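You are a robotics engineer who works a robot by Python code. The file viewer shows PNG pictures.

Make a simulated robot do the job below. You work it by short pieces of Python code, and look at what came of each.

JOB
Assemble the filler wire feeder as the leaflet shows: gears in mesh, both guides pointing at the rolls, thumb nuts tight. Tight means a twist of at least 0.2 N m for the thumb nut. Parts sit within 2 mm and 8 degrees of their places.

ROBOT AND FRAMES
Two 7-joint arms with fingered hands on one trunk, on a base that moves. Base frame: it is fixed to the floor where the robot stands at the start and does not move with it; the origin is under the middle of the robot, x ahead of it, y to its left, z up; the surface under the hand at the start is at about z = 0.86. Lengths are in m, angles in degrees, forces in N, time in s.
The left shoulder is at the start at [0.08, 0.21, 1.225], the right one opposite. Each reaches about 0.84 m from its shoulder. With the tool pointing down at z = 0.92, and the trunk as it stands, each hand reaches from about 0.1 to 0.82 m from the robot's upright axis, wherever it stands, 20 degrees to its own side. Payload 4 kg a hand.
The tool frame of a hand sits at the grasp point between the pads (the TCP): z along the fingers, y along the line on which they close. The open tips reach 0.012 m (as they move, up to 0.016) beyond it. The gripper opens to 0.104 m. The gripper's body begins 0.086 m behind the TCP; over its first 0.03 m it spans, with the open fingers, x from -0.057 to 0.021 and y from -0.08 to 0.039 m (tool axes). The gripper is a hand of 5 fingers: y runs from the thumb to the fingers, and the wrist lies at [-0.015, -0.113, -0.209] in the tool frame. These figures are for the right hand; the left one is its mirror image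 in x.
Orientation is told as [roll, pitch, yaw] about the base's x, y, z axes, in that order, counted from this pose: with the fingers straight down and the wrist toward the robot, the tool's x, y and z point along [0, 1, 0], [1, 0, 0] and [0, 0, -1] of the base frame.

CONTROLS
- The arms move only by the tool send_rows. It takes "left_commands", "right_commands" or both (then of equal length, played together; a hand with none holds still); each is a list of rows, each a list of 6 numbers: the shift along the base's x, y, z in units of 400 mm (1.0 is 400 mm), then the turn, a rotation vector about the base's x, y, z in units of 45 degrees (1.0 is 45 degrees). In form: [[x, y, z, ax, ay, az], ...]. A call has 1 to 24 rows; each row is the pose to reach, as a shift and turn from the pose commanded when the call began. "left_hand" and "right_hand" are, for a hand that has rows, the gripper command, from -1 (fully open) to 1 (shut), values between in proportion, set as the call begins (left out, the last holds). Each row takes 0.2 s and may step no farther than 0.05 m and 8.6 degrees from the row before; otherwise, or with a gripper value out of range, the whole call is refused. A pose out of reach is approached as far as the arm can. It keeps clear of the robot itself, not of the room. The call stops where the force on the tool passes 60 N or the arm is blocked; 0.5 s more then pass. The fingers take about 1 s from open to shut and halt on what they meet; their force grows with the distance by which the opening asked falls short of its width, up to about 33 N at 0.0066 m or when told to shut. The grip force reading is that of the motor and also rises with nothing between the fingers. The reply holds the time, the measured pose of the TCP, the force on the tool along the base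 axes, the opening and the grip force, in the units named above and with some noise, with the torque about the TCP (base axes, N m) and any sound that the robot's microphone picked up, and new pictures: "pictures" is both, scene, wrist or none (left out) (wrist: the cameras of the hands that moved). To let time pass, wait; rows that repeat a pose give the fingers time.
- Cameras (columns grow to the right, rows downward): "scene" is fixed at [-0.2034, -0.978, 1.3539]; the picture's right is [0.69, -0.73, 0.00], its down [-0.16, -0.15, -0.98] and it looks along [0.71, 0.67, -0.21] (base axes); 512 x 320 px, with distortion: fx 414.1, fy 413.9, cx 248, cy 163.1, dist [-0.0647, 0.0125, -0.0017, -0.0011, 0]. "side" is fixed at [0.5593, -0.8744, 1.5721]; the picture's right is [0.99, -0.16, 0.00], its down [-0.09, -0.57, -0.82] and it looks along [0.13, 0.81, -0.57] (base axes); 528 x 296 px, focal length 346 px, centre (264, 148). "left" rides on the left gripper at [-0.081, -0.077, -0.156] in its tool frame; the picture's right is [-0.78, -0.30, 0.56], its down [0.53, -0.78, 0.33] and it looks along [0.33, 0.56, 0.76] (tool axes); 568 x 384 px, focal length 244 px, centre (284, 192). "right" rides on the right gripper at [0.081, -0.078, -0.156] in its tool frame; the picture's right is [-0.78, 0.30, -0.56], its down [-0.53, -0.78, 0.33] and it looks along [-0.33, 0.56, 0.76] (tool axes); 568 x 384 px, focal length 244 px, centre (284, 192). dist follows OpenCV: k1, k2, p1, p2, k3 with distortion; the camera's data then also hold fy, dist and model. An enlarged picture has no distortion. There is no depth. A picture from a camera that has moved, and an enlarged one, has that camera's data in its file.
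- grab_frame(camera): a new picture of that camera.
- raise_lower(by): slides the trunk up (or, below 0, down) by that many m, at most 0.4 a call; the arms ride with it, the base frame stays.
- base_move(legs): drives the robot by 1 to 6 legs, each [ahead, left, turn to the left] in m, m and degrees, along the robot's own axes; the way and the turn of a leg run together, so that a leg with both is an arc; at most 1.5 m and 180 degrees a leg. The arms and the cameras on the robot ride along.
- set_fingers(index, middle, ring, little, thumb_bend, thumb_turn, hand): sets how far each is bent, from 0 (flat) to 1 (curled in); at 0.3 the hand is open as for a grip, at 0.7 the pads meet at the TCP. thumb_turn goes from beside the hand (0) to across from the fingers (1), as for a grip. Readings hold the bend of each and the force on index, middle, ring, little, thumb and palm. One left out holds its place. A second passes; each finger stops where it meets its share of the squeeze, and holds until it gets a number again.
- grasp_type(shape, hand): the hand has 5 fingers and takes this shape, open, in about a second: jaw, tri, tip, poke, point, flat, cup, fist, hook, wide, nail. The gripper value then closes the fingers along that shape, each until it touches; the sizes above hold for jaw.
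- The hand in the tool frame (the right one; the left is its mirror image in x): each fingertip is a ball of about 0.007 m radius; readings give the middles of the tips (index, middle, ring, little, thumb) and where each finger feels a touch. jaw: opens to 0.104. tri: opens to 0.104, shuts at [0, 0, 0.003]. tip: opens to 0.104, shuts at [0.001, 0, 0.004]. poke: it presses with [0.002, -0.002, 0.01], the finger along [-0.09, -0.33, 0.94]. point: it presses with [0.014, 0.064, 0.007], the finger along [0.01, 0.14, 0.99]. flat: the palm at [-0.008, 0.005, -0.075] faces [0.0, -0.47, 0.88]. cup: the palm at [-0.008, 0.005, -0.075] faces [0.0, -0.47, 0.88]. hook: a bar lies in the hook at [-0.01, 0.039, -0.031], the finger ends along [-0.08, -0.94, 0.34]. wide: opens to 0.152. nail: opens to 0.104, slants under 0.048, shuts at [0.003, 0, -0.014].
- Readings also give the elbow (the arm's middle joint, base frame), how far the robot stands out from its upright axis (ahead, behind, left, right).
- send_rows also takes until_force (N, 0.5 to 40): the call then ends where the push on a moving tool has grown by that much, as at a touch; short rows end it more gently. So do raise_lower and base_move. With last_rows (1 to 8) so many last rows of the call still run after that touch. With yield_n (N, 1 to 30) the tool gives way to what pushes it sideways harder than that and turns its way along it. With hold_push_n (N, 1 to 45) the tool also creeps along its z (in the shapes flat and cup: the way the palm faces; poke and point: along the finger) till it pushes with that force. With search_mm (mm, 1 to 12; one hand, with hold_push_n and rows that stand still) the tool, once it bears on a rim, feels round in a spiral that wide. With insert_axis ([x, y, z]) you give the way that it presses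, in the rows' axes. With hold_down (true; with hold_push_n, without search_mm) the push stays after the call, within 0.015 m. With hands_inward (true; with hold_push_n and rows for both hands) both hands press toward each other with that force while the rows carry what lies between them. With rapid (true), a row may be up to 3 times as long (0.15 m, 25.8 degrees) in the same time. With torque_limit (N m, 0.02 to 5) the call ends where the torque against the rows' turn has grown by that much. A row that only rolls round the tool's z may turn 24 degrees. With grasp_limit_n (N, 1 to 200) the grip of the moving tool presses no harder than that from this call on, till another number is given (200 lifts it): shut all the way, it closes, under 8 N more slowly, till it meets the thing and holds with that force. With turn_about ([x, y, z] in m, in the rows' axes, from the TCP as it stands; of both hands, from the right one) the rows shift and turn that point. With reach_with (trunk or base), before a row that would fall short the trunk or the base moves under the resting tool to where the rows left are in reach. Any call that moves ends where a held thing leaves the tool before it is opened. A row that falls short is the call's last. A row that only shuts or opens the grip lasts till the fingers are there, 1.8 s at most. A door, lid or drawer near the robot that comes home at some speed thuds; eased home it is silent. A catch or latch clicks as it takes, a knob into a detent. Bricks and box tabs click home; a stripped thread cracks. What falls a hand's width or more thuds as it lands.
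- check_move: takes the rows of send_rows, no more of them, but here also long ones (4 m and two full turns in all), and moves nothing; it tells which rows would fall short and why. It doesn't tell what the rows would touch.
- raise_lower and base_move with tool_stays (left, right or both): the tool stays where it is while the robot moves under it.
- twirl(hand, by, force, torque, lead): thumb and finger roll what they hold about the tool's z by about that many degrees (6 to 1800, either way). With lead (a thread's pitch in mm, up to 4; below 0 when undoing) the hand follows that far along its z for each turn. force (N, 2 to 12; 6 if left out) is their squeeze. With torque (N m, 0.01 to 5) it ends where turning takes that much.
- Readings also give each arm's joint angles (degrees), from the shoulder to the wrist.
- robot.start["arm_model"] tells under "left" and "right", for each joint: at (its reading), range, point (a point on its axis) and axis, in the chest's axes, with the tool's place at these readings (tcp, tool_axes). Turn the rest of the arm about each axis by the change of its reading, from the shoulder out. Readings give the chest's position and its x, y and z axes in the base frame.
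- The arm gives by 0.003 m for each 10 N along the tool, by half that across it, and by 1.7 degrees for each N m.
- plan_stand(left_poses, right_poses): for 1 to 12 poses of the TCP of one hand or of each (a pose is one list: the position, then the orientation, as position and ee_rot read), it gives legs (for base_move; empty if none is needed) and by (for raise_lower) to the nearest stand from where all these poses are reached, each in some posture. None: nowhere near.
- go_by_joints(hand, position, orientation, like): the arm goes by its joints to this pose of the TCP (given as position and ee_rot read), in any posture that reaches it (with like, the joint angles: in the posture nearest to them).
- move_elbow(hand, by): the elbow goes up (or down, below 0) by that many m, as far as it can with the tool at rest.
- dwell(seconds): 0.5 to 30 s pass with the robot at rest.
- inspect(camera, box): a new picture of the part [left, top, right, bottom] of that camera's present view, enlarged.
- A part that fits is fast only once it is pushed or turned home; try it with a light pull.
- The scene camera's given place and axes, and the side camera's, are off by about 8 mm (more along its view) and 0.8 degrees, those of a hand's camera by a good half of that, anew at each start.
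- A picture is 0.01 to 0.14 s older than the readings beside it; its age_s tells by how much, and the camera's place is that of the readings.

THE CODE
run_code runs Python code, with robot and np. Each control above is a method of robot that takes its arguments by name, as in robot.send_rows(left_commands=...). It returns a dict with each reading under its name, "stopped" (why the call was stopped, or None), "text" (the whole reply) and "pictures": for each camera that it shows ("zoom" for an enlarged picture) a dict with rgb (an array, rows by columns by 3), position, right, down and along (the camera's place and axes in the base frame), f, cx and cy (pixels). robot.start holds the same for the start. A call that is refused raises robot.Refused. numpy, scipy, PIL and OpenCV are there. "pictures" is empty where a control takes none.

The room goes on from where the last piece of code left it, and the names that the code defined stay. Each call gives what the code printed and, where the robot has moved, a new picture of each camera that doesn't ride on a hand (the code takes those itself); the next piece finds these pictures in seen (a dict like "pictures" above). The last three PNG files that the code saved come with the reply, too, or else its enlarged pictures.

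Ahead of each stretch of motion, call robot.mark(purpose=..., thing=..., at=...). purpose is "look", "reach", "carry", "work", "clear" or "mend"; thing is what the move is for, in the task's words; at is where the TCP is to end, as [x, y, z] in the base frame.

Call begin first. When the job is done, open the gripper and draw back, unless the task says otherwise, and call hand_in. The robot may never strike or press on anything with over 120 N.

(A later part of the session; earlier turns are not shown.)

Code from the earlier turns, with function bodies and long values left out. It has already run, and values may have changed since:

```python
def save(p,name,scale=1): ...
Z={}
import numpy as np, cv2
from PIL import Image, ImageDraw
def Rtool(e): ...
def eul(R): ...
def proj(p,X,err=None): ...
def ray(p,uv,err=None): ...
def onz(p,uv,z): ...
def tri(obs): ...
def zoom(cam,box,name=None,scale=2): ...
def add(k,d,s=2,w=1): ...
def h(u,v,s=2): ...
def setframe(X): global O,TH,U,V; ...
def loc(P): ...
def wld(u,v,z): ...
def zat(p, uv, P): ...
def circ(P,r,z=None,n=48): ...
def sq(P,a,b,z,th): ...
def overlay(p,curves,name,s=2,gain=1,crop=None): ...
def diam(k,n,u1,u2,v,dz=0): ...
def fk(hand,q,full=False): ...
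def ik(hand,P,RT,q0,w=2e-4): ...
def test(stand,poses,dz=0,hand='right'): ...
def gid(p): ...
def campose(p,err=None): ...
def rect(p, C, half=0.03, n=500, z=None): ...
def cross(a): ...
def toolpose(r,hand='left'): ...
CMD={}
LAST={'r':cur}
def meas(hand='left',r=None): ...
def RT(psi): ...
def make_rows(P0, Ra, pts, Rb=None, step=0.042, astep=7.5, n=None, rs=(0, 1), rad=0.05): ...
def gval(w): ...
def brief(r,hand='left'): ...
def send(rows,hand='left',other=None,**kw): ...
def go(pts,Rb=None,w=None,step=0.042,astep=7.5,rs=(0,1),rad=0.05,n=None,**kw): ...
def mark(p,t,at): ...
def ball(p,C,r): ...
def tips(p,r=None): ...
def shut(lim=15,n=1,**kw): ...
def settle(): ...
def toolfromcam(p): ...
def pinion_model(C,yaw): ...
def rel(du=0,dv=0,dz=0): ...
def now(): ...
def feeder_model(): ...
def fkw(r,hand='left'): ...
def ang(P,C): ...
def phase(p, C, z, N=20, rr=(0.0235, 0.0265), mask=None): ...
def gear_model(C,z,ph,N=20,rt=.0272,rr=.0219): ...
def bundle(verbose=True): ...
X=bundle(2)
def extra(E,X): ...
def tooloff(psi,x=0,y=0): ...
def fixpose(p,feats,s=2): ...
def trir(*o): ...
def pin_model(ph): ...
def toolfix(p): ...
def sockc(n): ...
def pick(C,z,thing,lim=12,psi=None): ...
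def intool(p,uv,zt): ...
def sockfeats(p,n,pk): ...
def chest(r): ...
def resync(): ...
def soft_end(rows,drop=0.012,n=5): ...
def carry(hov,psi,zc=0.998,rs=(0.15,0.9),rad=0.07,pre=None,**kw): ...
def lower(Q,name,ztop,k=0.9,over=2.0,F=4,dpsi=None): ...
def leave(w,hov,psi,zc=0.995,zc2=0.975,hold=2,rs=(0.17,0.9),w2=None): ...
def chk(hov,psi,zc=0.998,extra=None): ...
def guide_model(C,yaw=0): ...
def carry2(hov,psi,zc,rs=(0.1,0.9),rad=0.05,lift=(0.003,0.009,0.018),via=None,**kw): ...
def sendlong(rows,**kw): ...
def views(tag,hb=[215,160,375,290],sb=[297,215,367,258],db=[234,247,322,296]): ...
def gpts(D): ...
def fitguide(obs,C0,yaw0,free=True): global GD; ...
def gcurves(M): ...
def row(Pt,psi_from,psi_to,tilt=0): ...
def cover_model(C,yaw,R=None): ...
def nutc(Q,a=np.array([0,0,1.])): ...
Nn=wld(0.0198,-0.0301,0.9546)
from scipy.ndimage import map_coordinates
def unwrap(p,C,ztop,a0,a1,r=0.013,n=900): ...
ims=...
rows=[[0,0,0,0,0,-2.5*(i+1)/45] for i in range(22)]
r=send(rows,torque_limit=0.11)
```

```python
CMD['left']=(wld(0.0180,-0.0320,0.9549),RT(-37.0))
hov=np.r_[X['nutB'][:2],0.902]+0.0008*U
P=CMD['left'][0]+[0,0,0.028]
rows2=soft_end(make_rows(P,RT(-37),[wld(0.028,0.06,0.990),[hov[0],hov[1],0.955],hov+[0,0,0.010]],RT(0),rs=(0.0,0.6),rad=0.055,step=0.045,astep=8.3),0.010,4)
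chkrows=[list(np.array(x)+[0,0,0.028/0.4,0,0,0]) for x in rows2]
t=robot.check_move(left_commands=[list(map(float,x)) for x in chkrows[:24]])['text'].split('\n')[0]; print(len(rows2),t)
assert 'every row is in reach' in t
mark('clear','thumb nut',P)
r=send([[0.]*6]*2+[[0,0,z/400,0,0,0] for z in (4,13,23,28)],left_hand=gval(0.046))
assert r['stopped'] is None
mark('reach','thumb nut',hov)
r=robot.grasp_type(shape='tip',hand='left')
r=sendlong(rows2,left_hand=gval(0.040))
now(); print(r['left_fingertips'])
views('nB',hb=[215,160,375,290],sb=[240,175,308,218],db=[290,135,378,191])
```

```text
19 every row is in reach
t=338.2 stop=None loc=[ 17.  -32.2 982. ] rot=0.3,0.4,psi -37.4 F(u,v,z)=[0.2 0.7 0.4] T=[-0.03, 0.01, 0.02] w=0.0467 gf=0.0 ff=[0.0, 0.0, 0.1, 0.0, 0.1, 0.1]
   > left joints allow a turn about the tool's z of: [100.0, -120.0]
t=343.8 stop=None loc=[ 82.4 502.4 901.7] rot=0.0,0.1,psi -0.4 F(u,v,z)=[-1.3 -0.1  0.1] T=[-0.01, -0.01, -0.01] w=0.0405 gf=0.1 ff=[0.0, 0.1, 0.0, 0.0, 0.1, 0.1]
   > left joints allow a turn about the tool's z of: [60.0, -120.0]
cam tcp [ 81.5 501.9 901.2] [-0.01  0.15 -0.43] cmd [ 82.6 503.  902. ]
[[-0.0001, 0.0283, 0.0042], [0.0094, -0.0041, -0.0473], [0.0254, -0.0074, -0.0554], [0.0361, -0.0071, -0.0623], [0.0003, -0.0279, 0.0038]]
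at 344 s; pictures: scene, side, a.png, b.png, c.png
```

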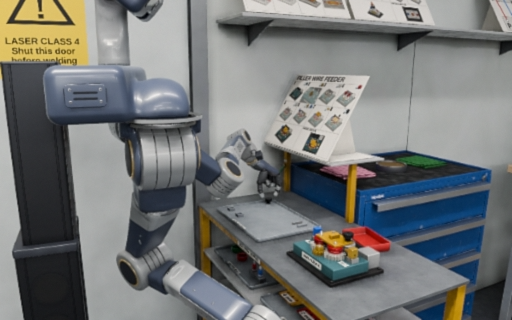

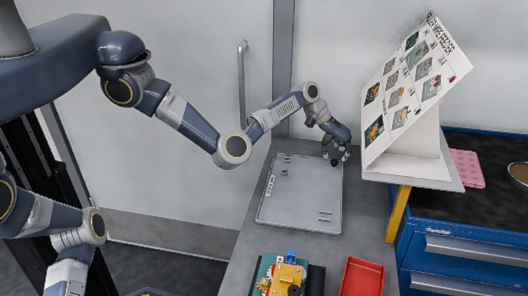

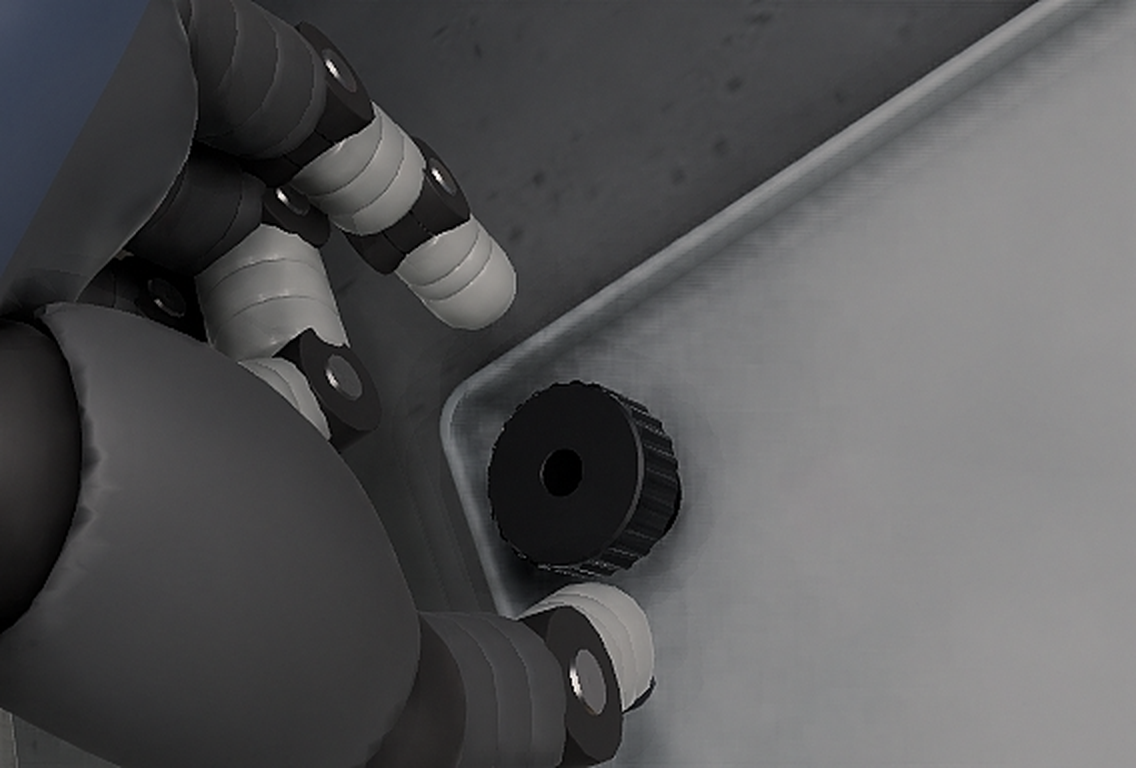

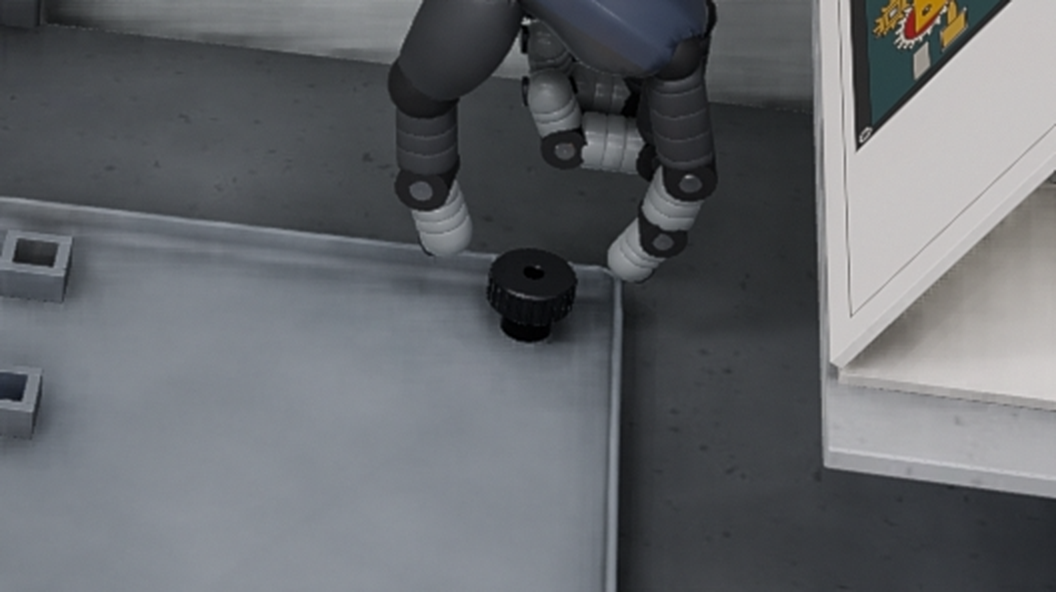

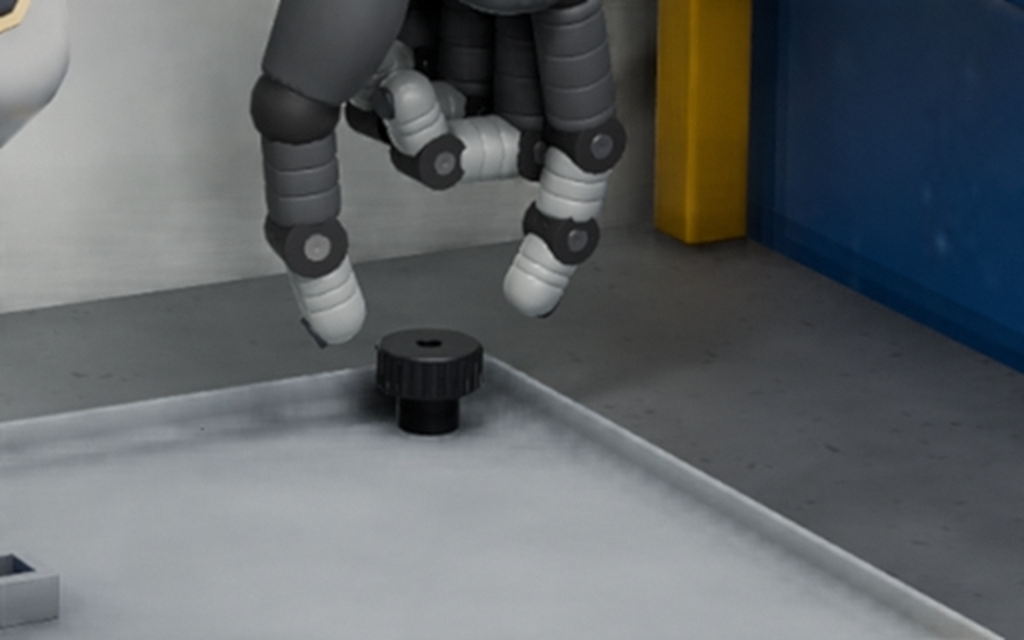

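```python
I=trir((Z['nBd'],(631,259)),(Z['nBs'],(530,290)))
T=trir((Z['nBd'],(447,231)),(Z['nBs'],(339,317)))
N=trir((Z['nBd'],(533,272)),(Z['nBs'],(429,343)))
d=(loc(N)-loc((I+T)/2))*1000; print(d, np.round(intool(Z['nB'],(562,472),0.0163)*1000,1), np.round(intool(Z['nA'],(567,460),0.017)*1000,1))
assert np.hypot(*d[:2])<3
pick(rel(d[0]-0.2,d[1]-0.3,0),0.8872,'thumb nut',lim=10)
views('nB2',hb=[215,160,375,290],sb=[240,175,308,218],db=[290,135,378,191])
```

```text
tri [110.3 501.8 895.2] [array([0. , 0.1]), array([-0., -0.])]
tri [ 54.6 500.9 896.8] [array([0.7, 1.5]), array([-1.4, -1.5])]
tri [ 81.7 502.5 885. ] [array([0.1, 0.1]), array([-0.1, -0.1])]
[ -0.679    1.1894 -10.9594] [ 1.  -1.  16.3] [-0.   0.5 17. ]
t=345.2 stop=None loc=[ 82.9 505.3 887.9] rot=0.0,0.1,psi -0.4 F(u,v,z)=[0.  0.2 0.4] T=[0.02, 0.0, 0.03] w=0.0405 gf=0.1 ff=[0.1, 0.1, 0.0, 0.1, 0.0, 0.0]
   > left joints allow a turn about the tool's z of: [50.0, -120.0]
t=346.5 stop=None loc=[ 82.9 505.3 887.9] rot=0.0,0.1,psi -0.4 F(u,v,z)=[ 0.2 -0.2  0.1] T=[0.02, 0.01, -0.02] w=0.0206 gf=9.8 ff=[6.9, 0.1, 0.0, 0.0, 6.8, 0.0]
   > left joints allow a turn about the tool's z of: [50.0, -120.0]
[[-0.0005, 0.0158, 0.0041], [0.0089, -0.0035, -0.0493], [0.0254, -0.0081, -0.0569], [0.0361, -0.0074, -0.0631], [0.0005, -0.0189, 0.0036]] [[-0.0004, 0.01, 0.0047], None, None, None, [0.0002, -0.0146, 0.0027]]
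cam tcp [ 82.4 504.2 886.5] [ 0.07  0.21 -0.32] cmd [ 81.8 503.9 887.2]
at 346 s; pictures: scene, side, a.png, b.png, c.png
```

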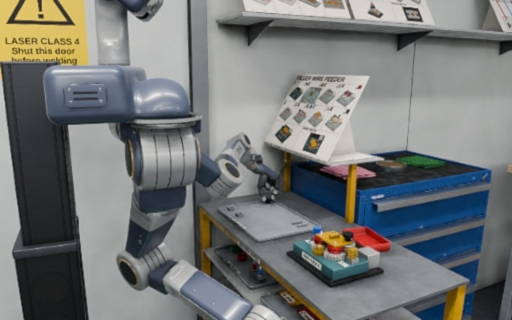

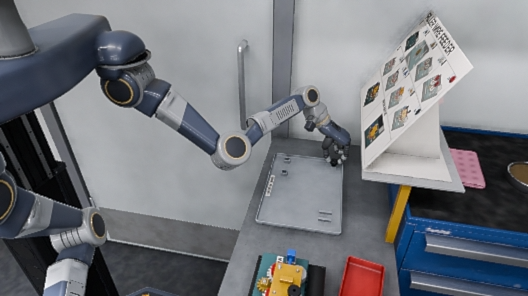

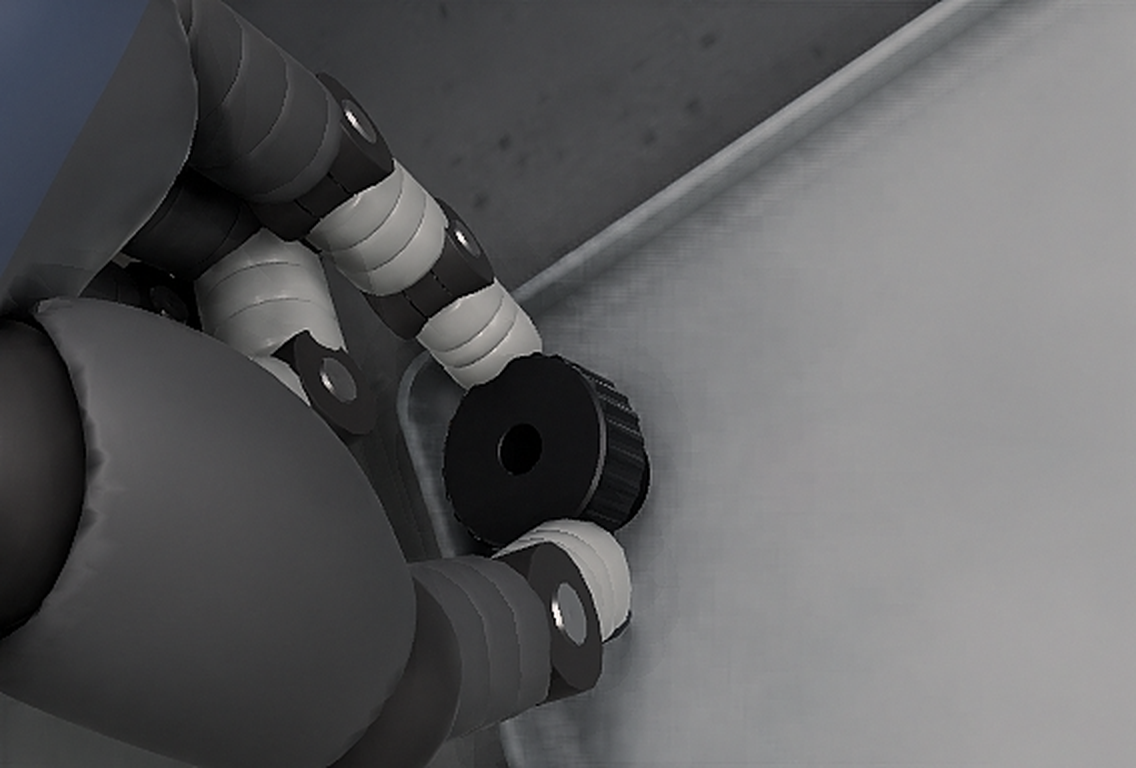

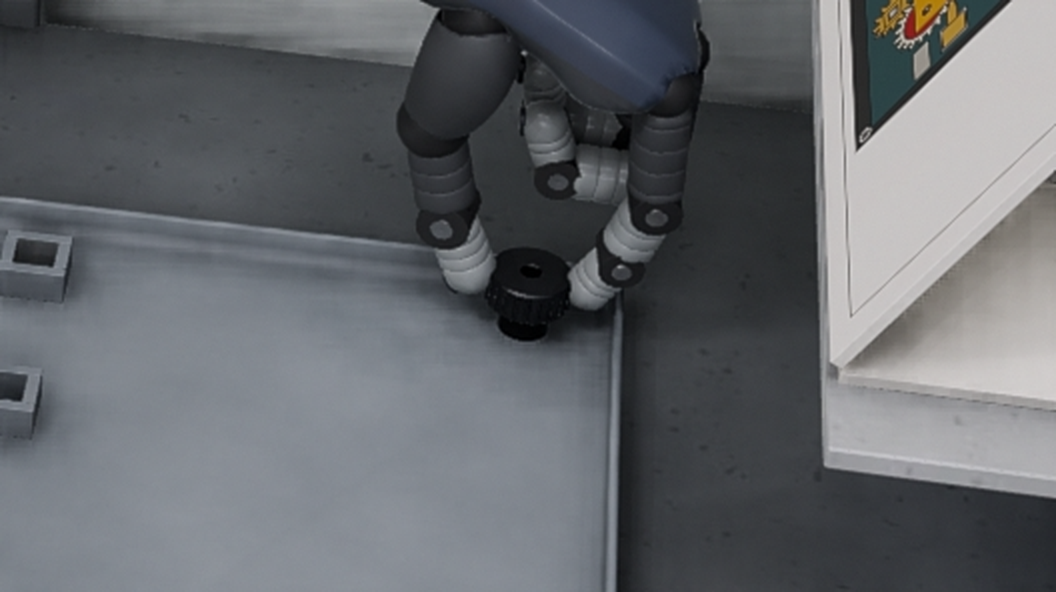

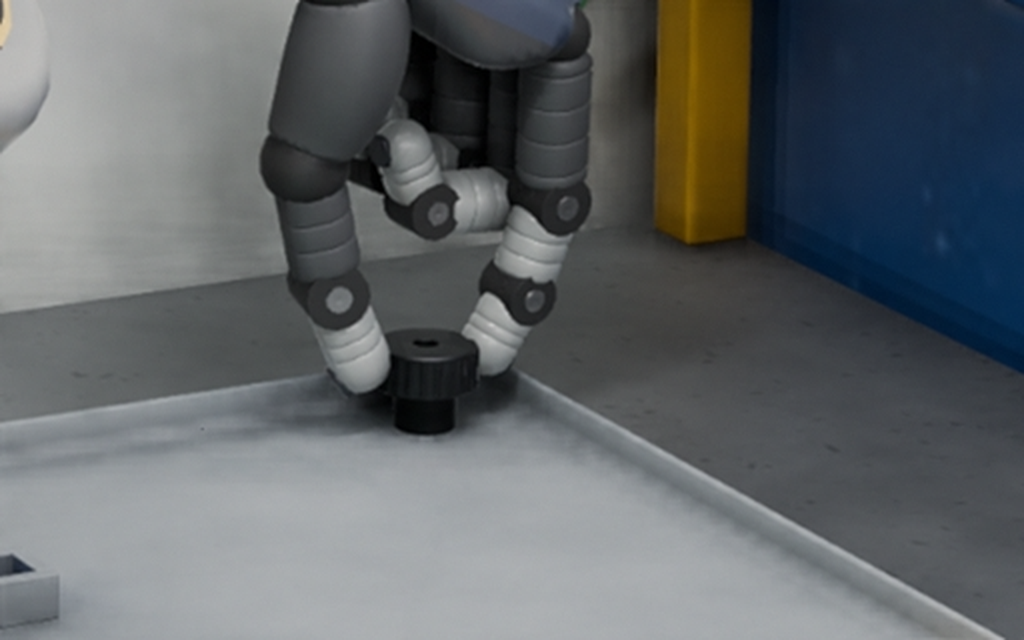

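```python
o=intool(Z['nB2'],(520,449),0.002)*1000; print(o)
hov=np.r_[X['P1'][:2],0.9720]-(o[1]-1.3)*1e-3*U-(o[0]-0.9)*1e-3*V
print(np.round(loc(hov)*1000,1))
mark('carry','thumb nut',hov)
r=carry2(hov,0,0.940,via=[wld(0.015,0.17,0.992)])
print(r['left_fingertips'])
now()
views('nB3',hb=[215,160,375,290],sb=[300,214,345,242],db=[245,240,321,286])
```

```text
[-1.1768 -1.552   2.    ]
[-16.8  32.1 972. ]
t=351.9 stop=None loc=[-15.9  31.7 971.1] rot=0.1,0.1,psi -0.4 F(u,v,z)=[0.3 0.1 0.1] T=[-0.02, 0.0, 0.02] w=0.0199 gf=10.1 ff=[9.7, 0.0, 0.0, 0.0, 9.7, 0.1]
   > left joints allow a turn about the tool's z of: [160.0, -120.0]
[[-0.0015, 0.0153, 0.0038], [0.0084, -0.0026, -0.0588], [0.0248, -0.0043, -0.0646], [0.0363, -0.0045, -0.071], [-0.0024, -0.0173, 0.0028]]
cam tcp [-16.   32.2 972.9] [ 0.13  0.16 -0.36] cmd [-16.8  32.1 972. ]
at 352 s; pictures: scene, side, a.png, b.png, c.png
```

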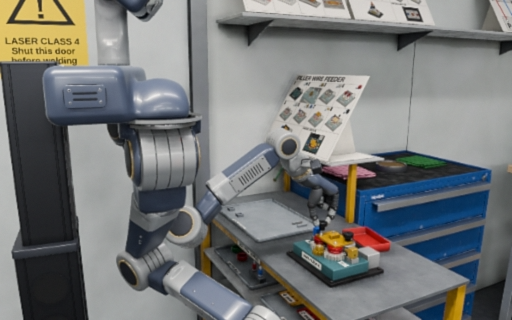

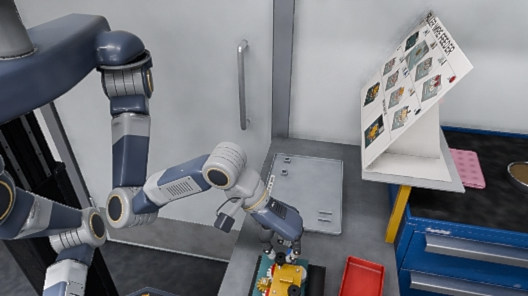

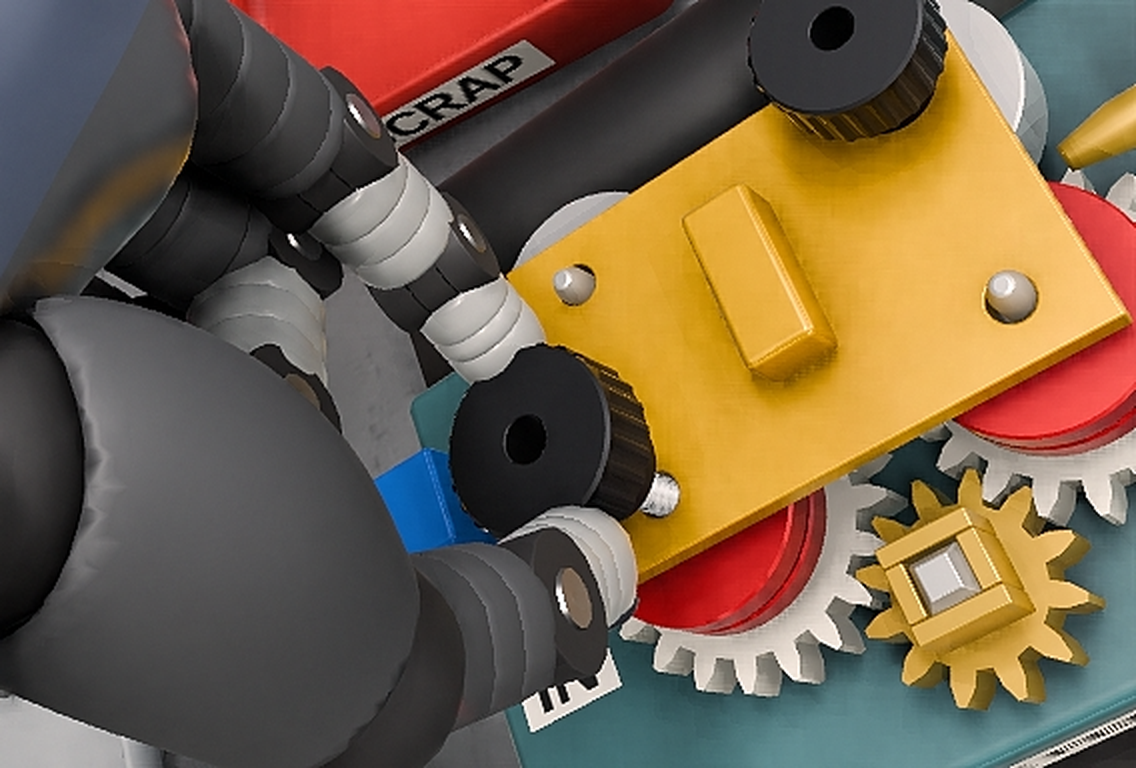

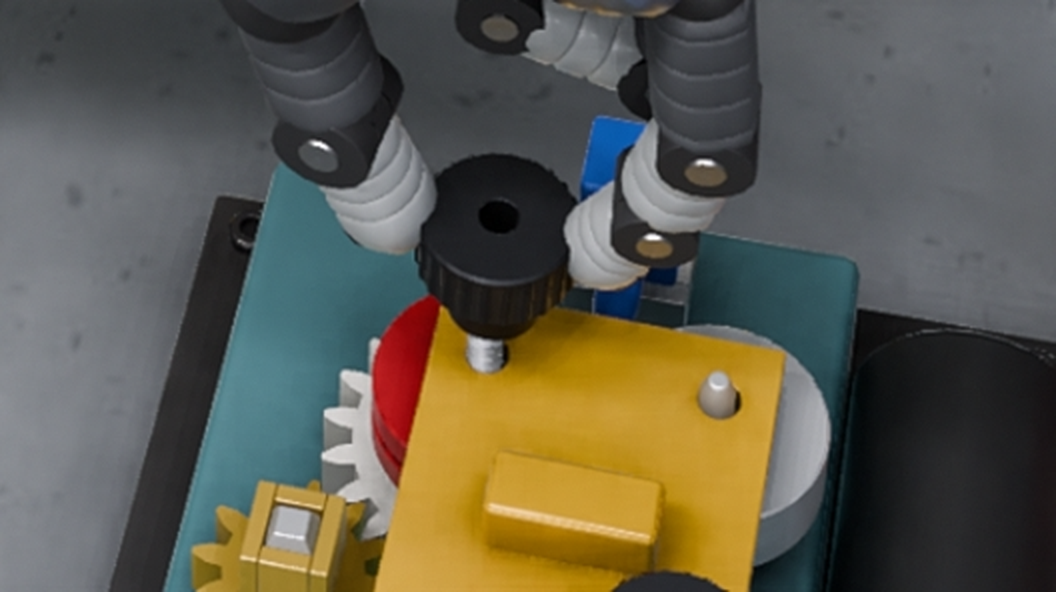

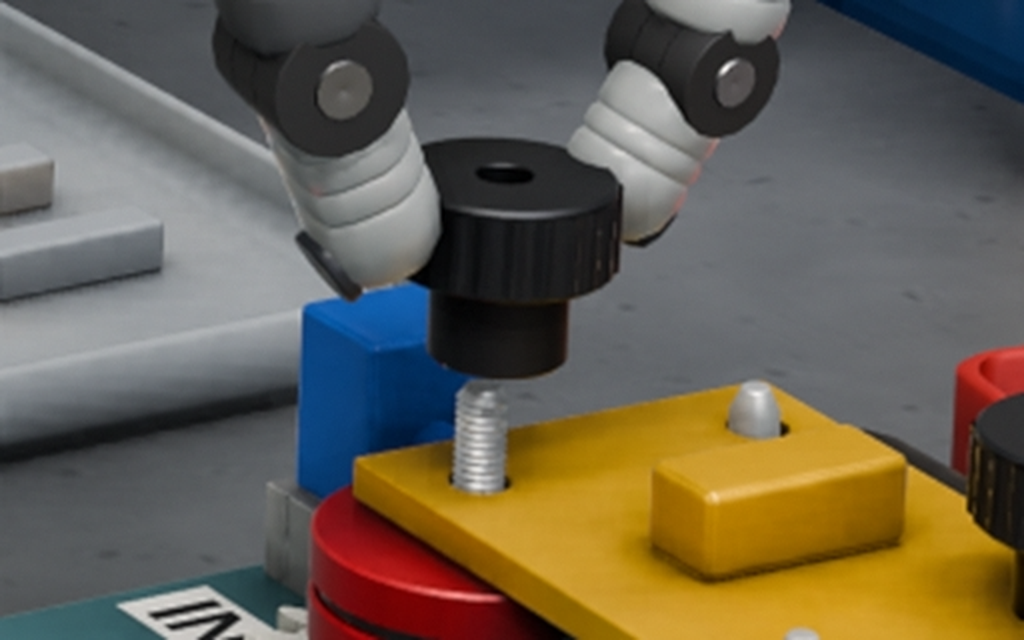

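```python
Q=trir((Z['nB3d'],(498,215)),(Z['nB3s'],(504,173)))
print('P1 in scene',(proj(Z['nB3s'],X['P1'])+0.5)*2-0.5,'base',(proj(Z['nB3s'],X['P1']-[0,0,0.0125])+0.5)*2-0.5,(proj(Z['nB3d'],X['P1']-[0,0,0.0125])+0.5)*2-0.5)
print('hub bottom if upright',(proj(Z['nB3s'],Q-[0,0,0.022])+0.5)*2-0.5,(proj(Z['nB3d'],Q-[0,0,0.022])+0.5)*2-0.5)
d=(loc(X['P1'])-loc(Q))*1000; print(d)
```

```text
tri [-17.8  29.5 970.6] [array([0.2, 0.5]), array([-0.6, -0.5])]
P1 in scene [478.352  384.9018] base [474.2937 486.8268] [481.3602 356.5631]
hub bottom if upright [495.4546 352.8929] [494.6415 300.441 ]
[ -1.8744   0.4645 -25.7499]
at 352 s; pictures: none, as the robot has not moved
```

```python
S=trir((Z['nB3d'],(486,357)),(Z['nB3s'],(479,485)))
d=(loc(S)-loc(Q))*1000; print(d)
du,dv=d[0]+0.1,0.7*d[1]
assert abs(du)<2 and abs(dv)<1.5
mark('carry','thumb nut',rel(du,dv,-12))
r=go([rel(du,dv,-1.8),rel(du,dv,-15)],step=0.0018,rad=0.0008,until_force=3.5)
now(); print(r['left_fingertips'])
views('nB4',hb=[215,160,375,290],sb=[300,214,345,242],db=[245,240,321,286])
```

```text
tri [-18.9  30.1 932.4] [array([-0. , -0.1]), array([0.1, 0.1])]
[ -1.1173   0.5605 -38.2239]
t=354.6 stop=stopped in row 11 (left hand): the force on the tool changed by as much as was asked; the commanded pose now lies on the row's line, as far along as the tool got loc=[-16.5  31.3 959.7] rot=0.0,0.1,psi -0.4 F(u,v,z)=[-0.1 -0.5  0.5] T=[0.03, -0.01, -0.01] w=0.0199 gf=10.0 ff=[9.4, 0.1, 0.0, 0.1, 9.9, 0.0]
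   > left joints allow a turn about the tool's z of: [100.0, -120.0]
   > stopped in row 11 (left hand): the force on the tool changed by as much as was asked; the commanded pose now lies on the row's line, as far along as the tool got
cam tcp [-18.   32.  961.2] [ 0.14  0.14 -0.38] cmd [-16.5  31.3 959.7]
[[-0.0015, 0.0153, 0.0038], [0.0084, -0.0026, -0.0588], [0.0248, -0.0043, -0.0646], [0.0363, -0.0045, -0.071], [-0.0014, -0.0188, 0.0029]]
at 355 s; pictures: scene, side, a.png, b.png, c.png
```

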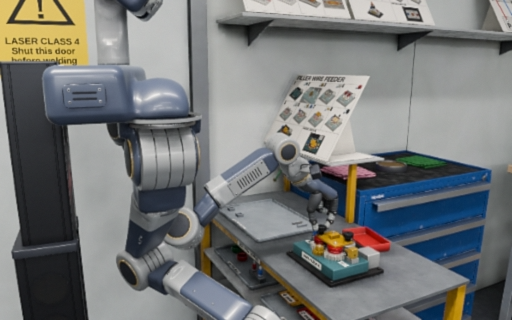

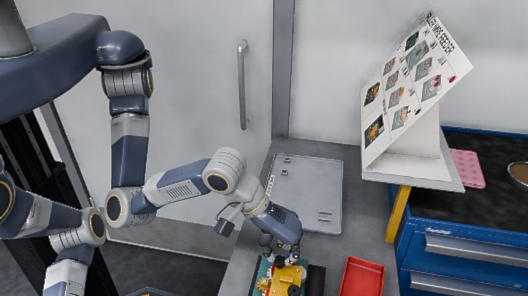

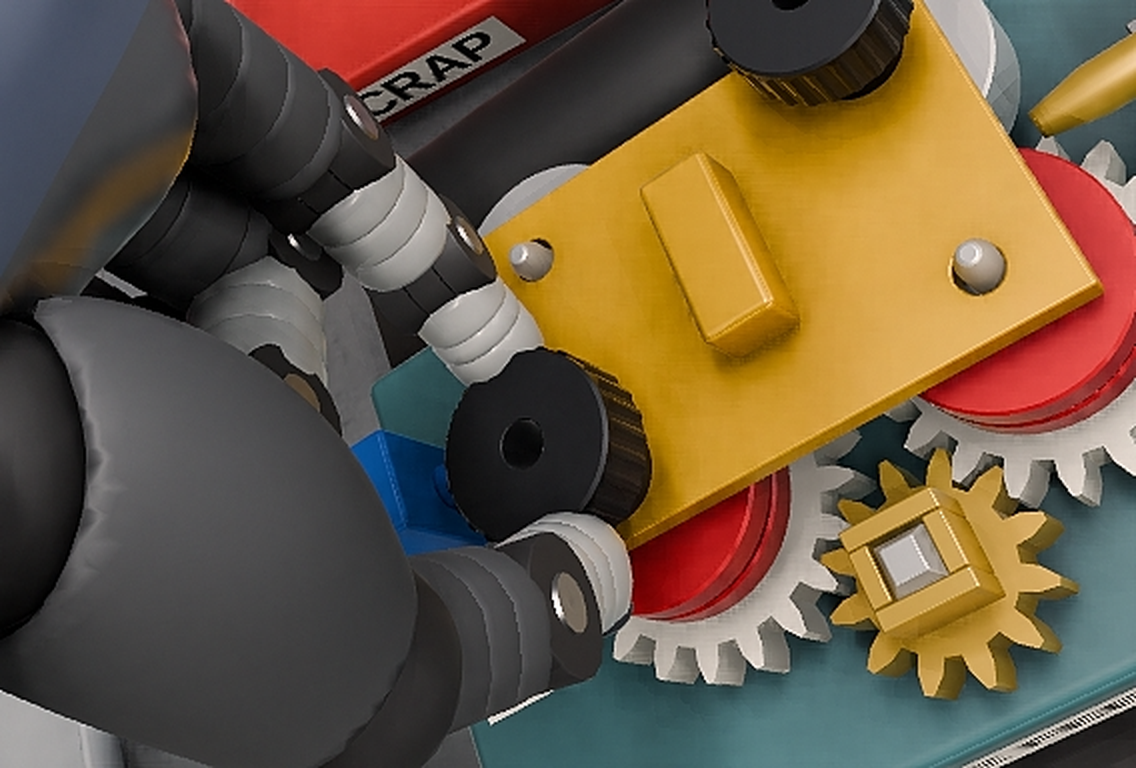

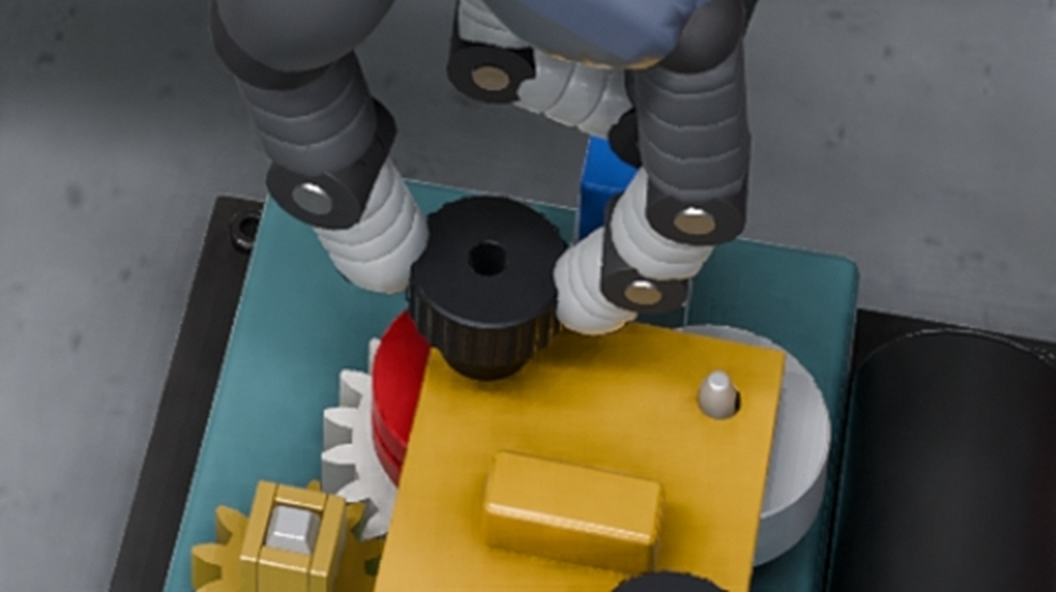

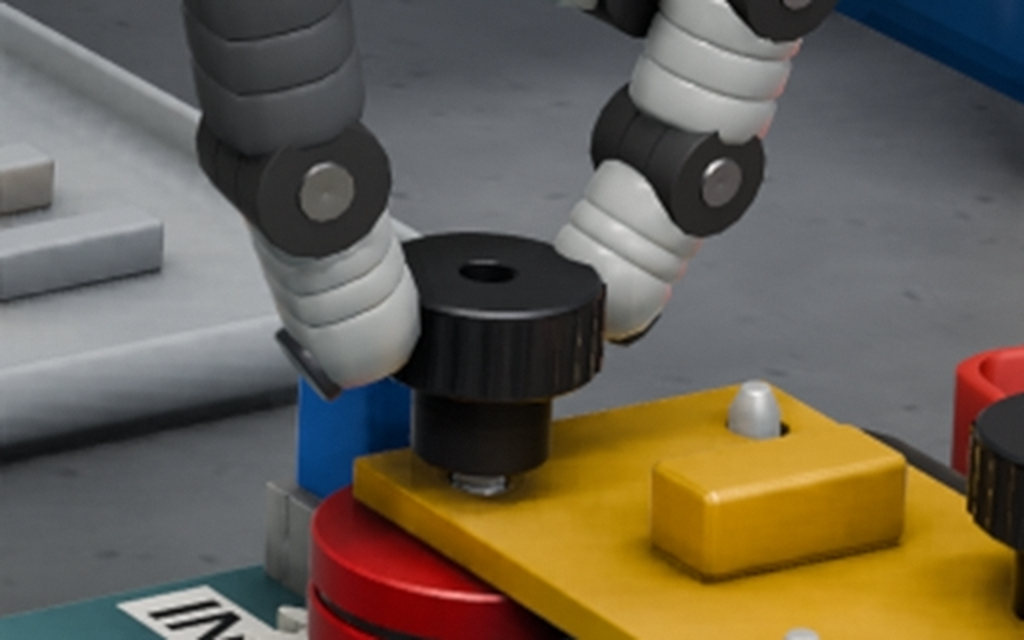

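```python
Q=trir((Z['nB4d'],(487,258)),(Z['nB4s'],(486,271)))
print(np.round(intool(Z['nB4'],(521,443),0.0016)*1000,1))
CMD['left']=(wld(-0.0173,0.0318,0.9604),CMD['left'][1])
mark('work','thumb nut',rel(-0.6,-1.4,-5))
r=go([rel(-0.6,-1.4,-0.8)],n=1)
r=robot.twirl(hand='left',by=1040,force=8,torque=0.08,lead=1.5); LAST['r']=r
brief(r); print(r['left_fingertips']); now()
views('nB5',hb=[215,160,375,290],sb=[300,214,345,242],db=[245,240,321,286])
```

```text
tri [-19.4  29.8 958.8] [array([0.1, 0.2]), array([-0.2, -0.2])]
[-1.8 -1.1  1.6]
t=354.9 stop=None loc=[-16.9  31.1 959.6] rot=0.2,0.2,psi -0.2 F(u,v,z)=[1.3 1.3 1.7] T=[0.02, 0.01, -0.05] w=0.0198 gf=10.1 ff=[10.1, 0.0, 0.0, 0.0, 8.9, 0.0]
   > left joints allow a turn about the tool's z of: [100.0, -120.0]
t=404.5 stop=the twist at the wrist rose to the torque asked for loc=[-18.4  31.7 954.7] rot=0.2,0.3,psi -0.4 F(u,v,z)=[ 0.3 -0.6 -0.3] T=[0.01, 0.0, -0.01] w=0.0222 gf=0.0 ff=[0.0, 0.1, 0.0, 0.0, 0.1, 0.0]
   > fingers rolled: 1007.0
   > strokes: 25
   > stopped: the twist at the wrist rose to the torque asked for
[[-0.0083, 0.0194, 0.0043], [0.0075, -0.0036, -0.051], [0.0254, -0.0057, -0.0597], [0.0376, -0.007, -0.066], [0.0075, -0.0219, 0.0035]]
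cam tcp [-17.8  30.6 955.8] [ 0.15  0.21 -0.39] cmd [-17.9  30.4 959.6]
at 405 s; pictures: scene, side, a.png, b.png, c.png
```

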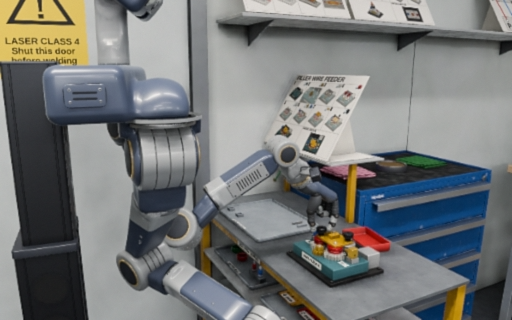

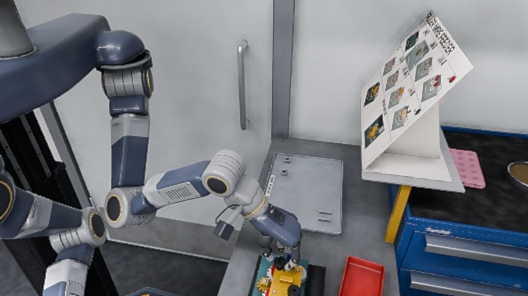

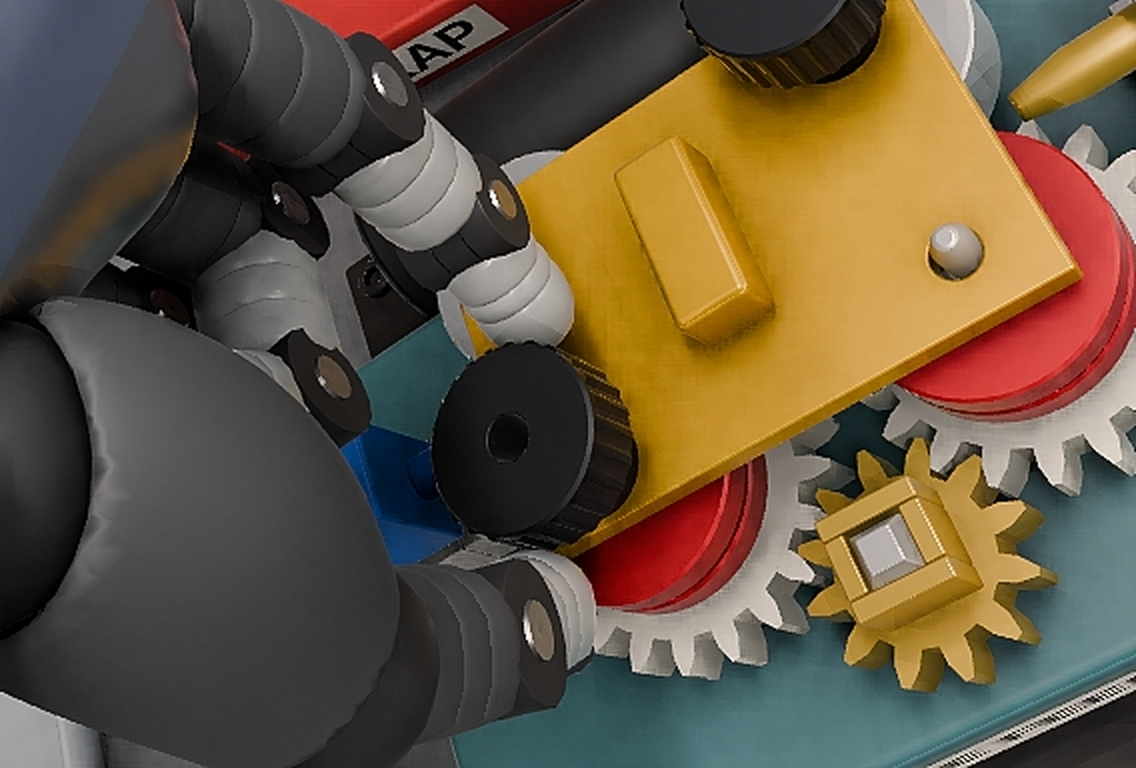

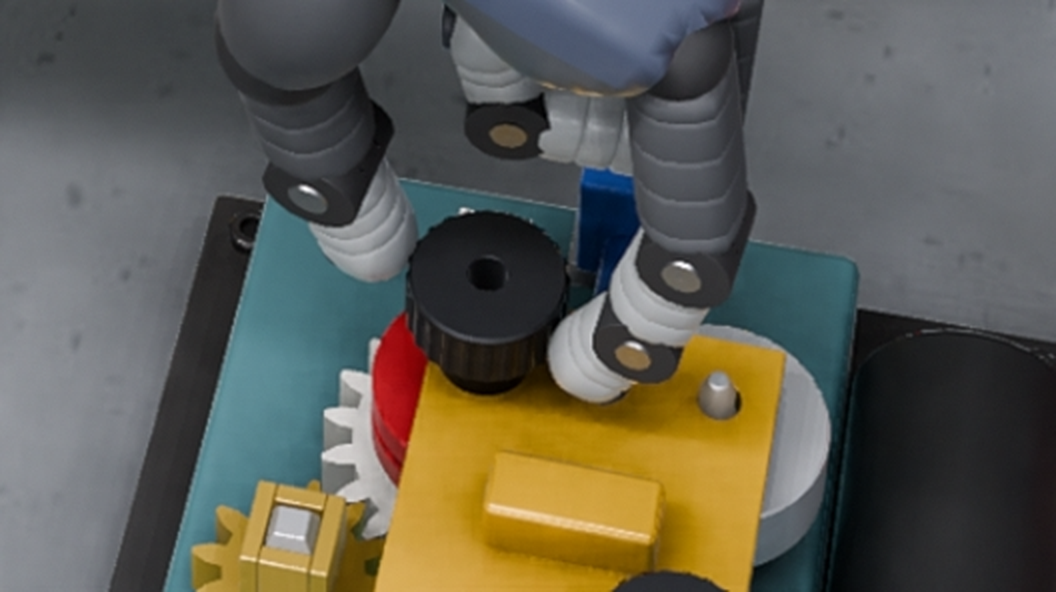

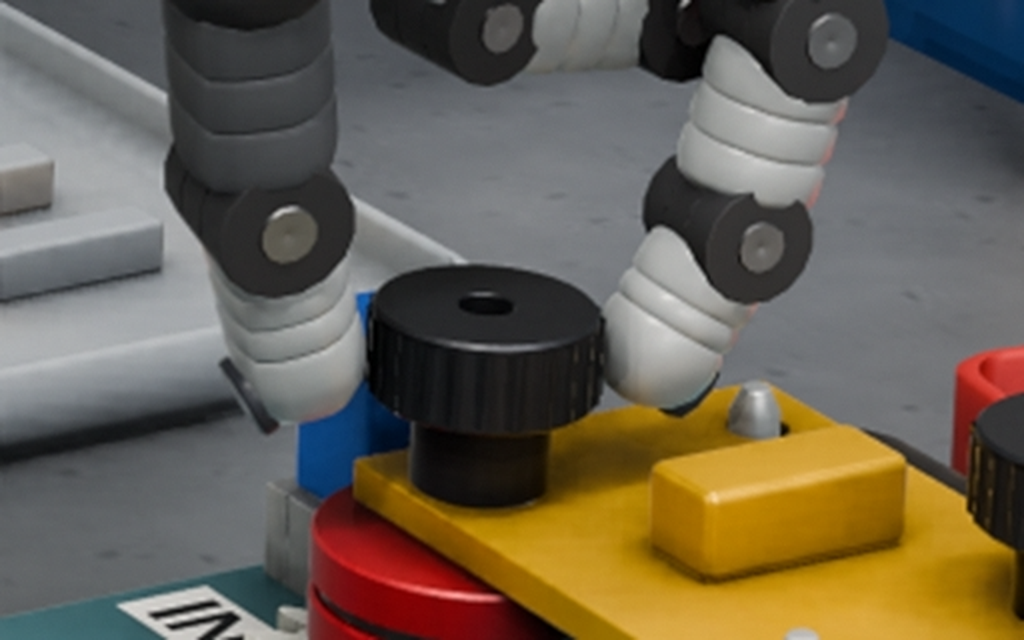

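```python
Q=trir((Z['nB5d'],(487,272)),(Z['nB5s'],(485,303)))
o=intool(Z['nB5'],(507,437),0.0006)*1000; print(o)
CMD['left']=(wld(-0.0181,0.0309,0.9553),RT(-0.3))
Nr=rel(o[1],o[0]-0.4,0)          # nut axis in the reading frame
G=Nr-tooloff(45,0,0.6); G[2]=0.9540; up=G+[0,0,0.018]
print(np.round(loc(G)*1000,1))
rows=[[0.]*6]+make_rows(*CMD['left'],[rel(0,0,8),up],RT(45),step=0.005,astep=8.3,rs=(0.15,1),rad=0.003)
t=robot.check_move(left_commands=rows)['text'].split('\n')[0]; print(len(rows),t); assert 'every row' in t
mark('reach','thumb nut',G)
r=send(rows,left_hand=gval(0.042)); assert r['stopped'] is None
r=robot.grasp_type(shape='tri',hand='left'); LAST['r']=r
r=go([G],w=0.047,step=0.005,until_force=6)
print(r['left_fingertips']); now()
views('nB6',hb=[215,160,375,290],sb=[300,214,345,242],db=[245,240,321,286])
```

```text
tri [-19.3  30.  954.8] [array([0.1, 0.3]), array([-0.4, -0.3])]
[-0.6419  0.2517  0.6   ]
[-18.3  29.4 954. ]
9 every row is in reach
t=407.2 stop=None loc=[-17.4  28.9 972. ] rot=0.2,-0.1,psi 45.0 F(u,v,z)=[ 0.5 -0.1 -0.2] T=[0.03, -0.01, 0.02] w=0.0427 gf=0.0 ff=[0.1, 0.0, 0.0, 0.1, 0.0, 0.0]
   > left joints allow a turn about the tool's z of: [140.0, -70.0]
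t=409.8 stop=None loc=[-20.   29.5 955.1] rot=0.2,0.1,psi 44.9 F(u,v,z)=[-0.2 -0.3  0.4] T=[-0.03, 0.0, -0.01] w=0.0471 gf=0.0 ff=[0.0, 0.0, 0.0, 0.0, 0.0, 0.0]
   > left joints allow a turn about the tool's z of: [210.0, -70.0]
[[-0.0077, 0.0307, 0.0039], [0.0094, 0.0308, 0.0033], [0.025, -0.007, -0.0558], [0.0353, -0.0079, -0.0617], [0.0003, -0.0313, 0.0034]]
cam tcp [-20.5  28.6 953.5] [ 0.3   0.06 44.98] cmd [-18.3  29.4 954. ]
at 410 s; pictures: scene, side, a.png, b.png, c.png
```

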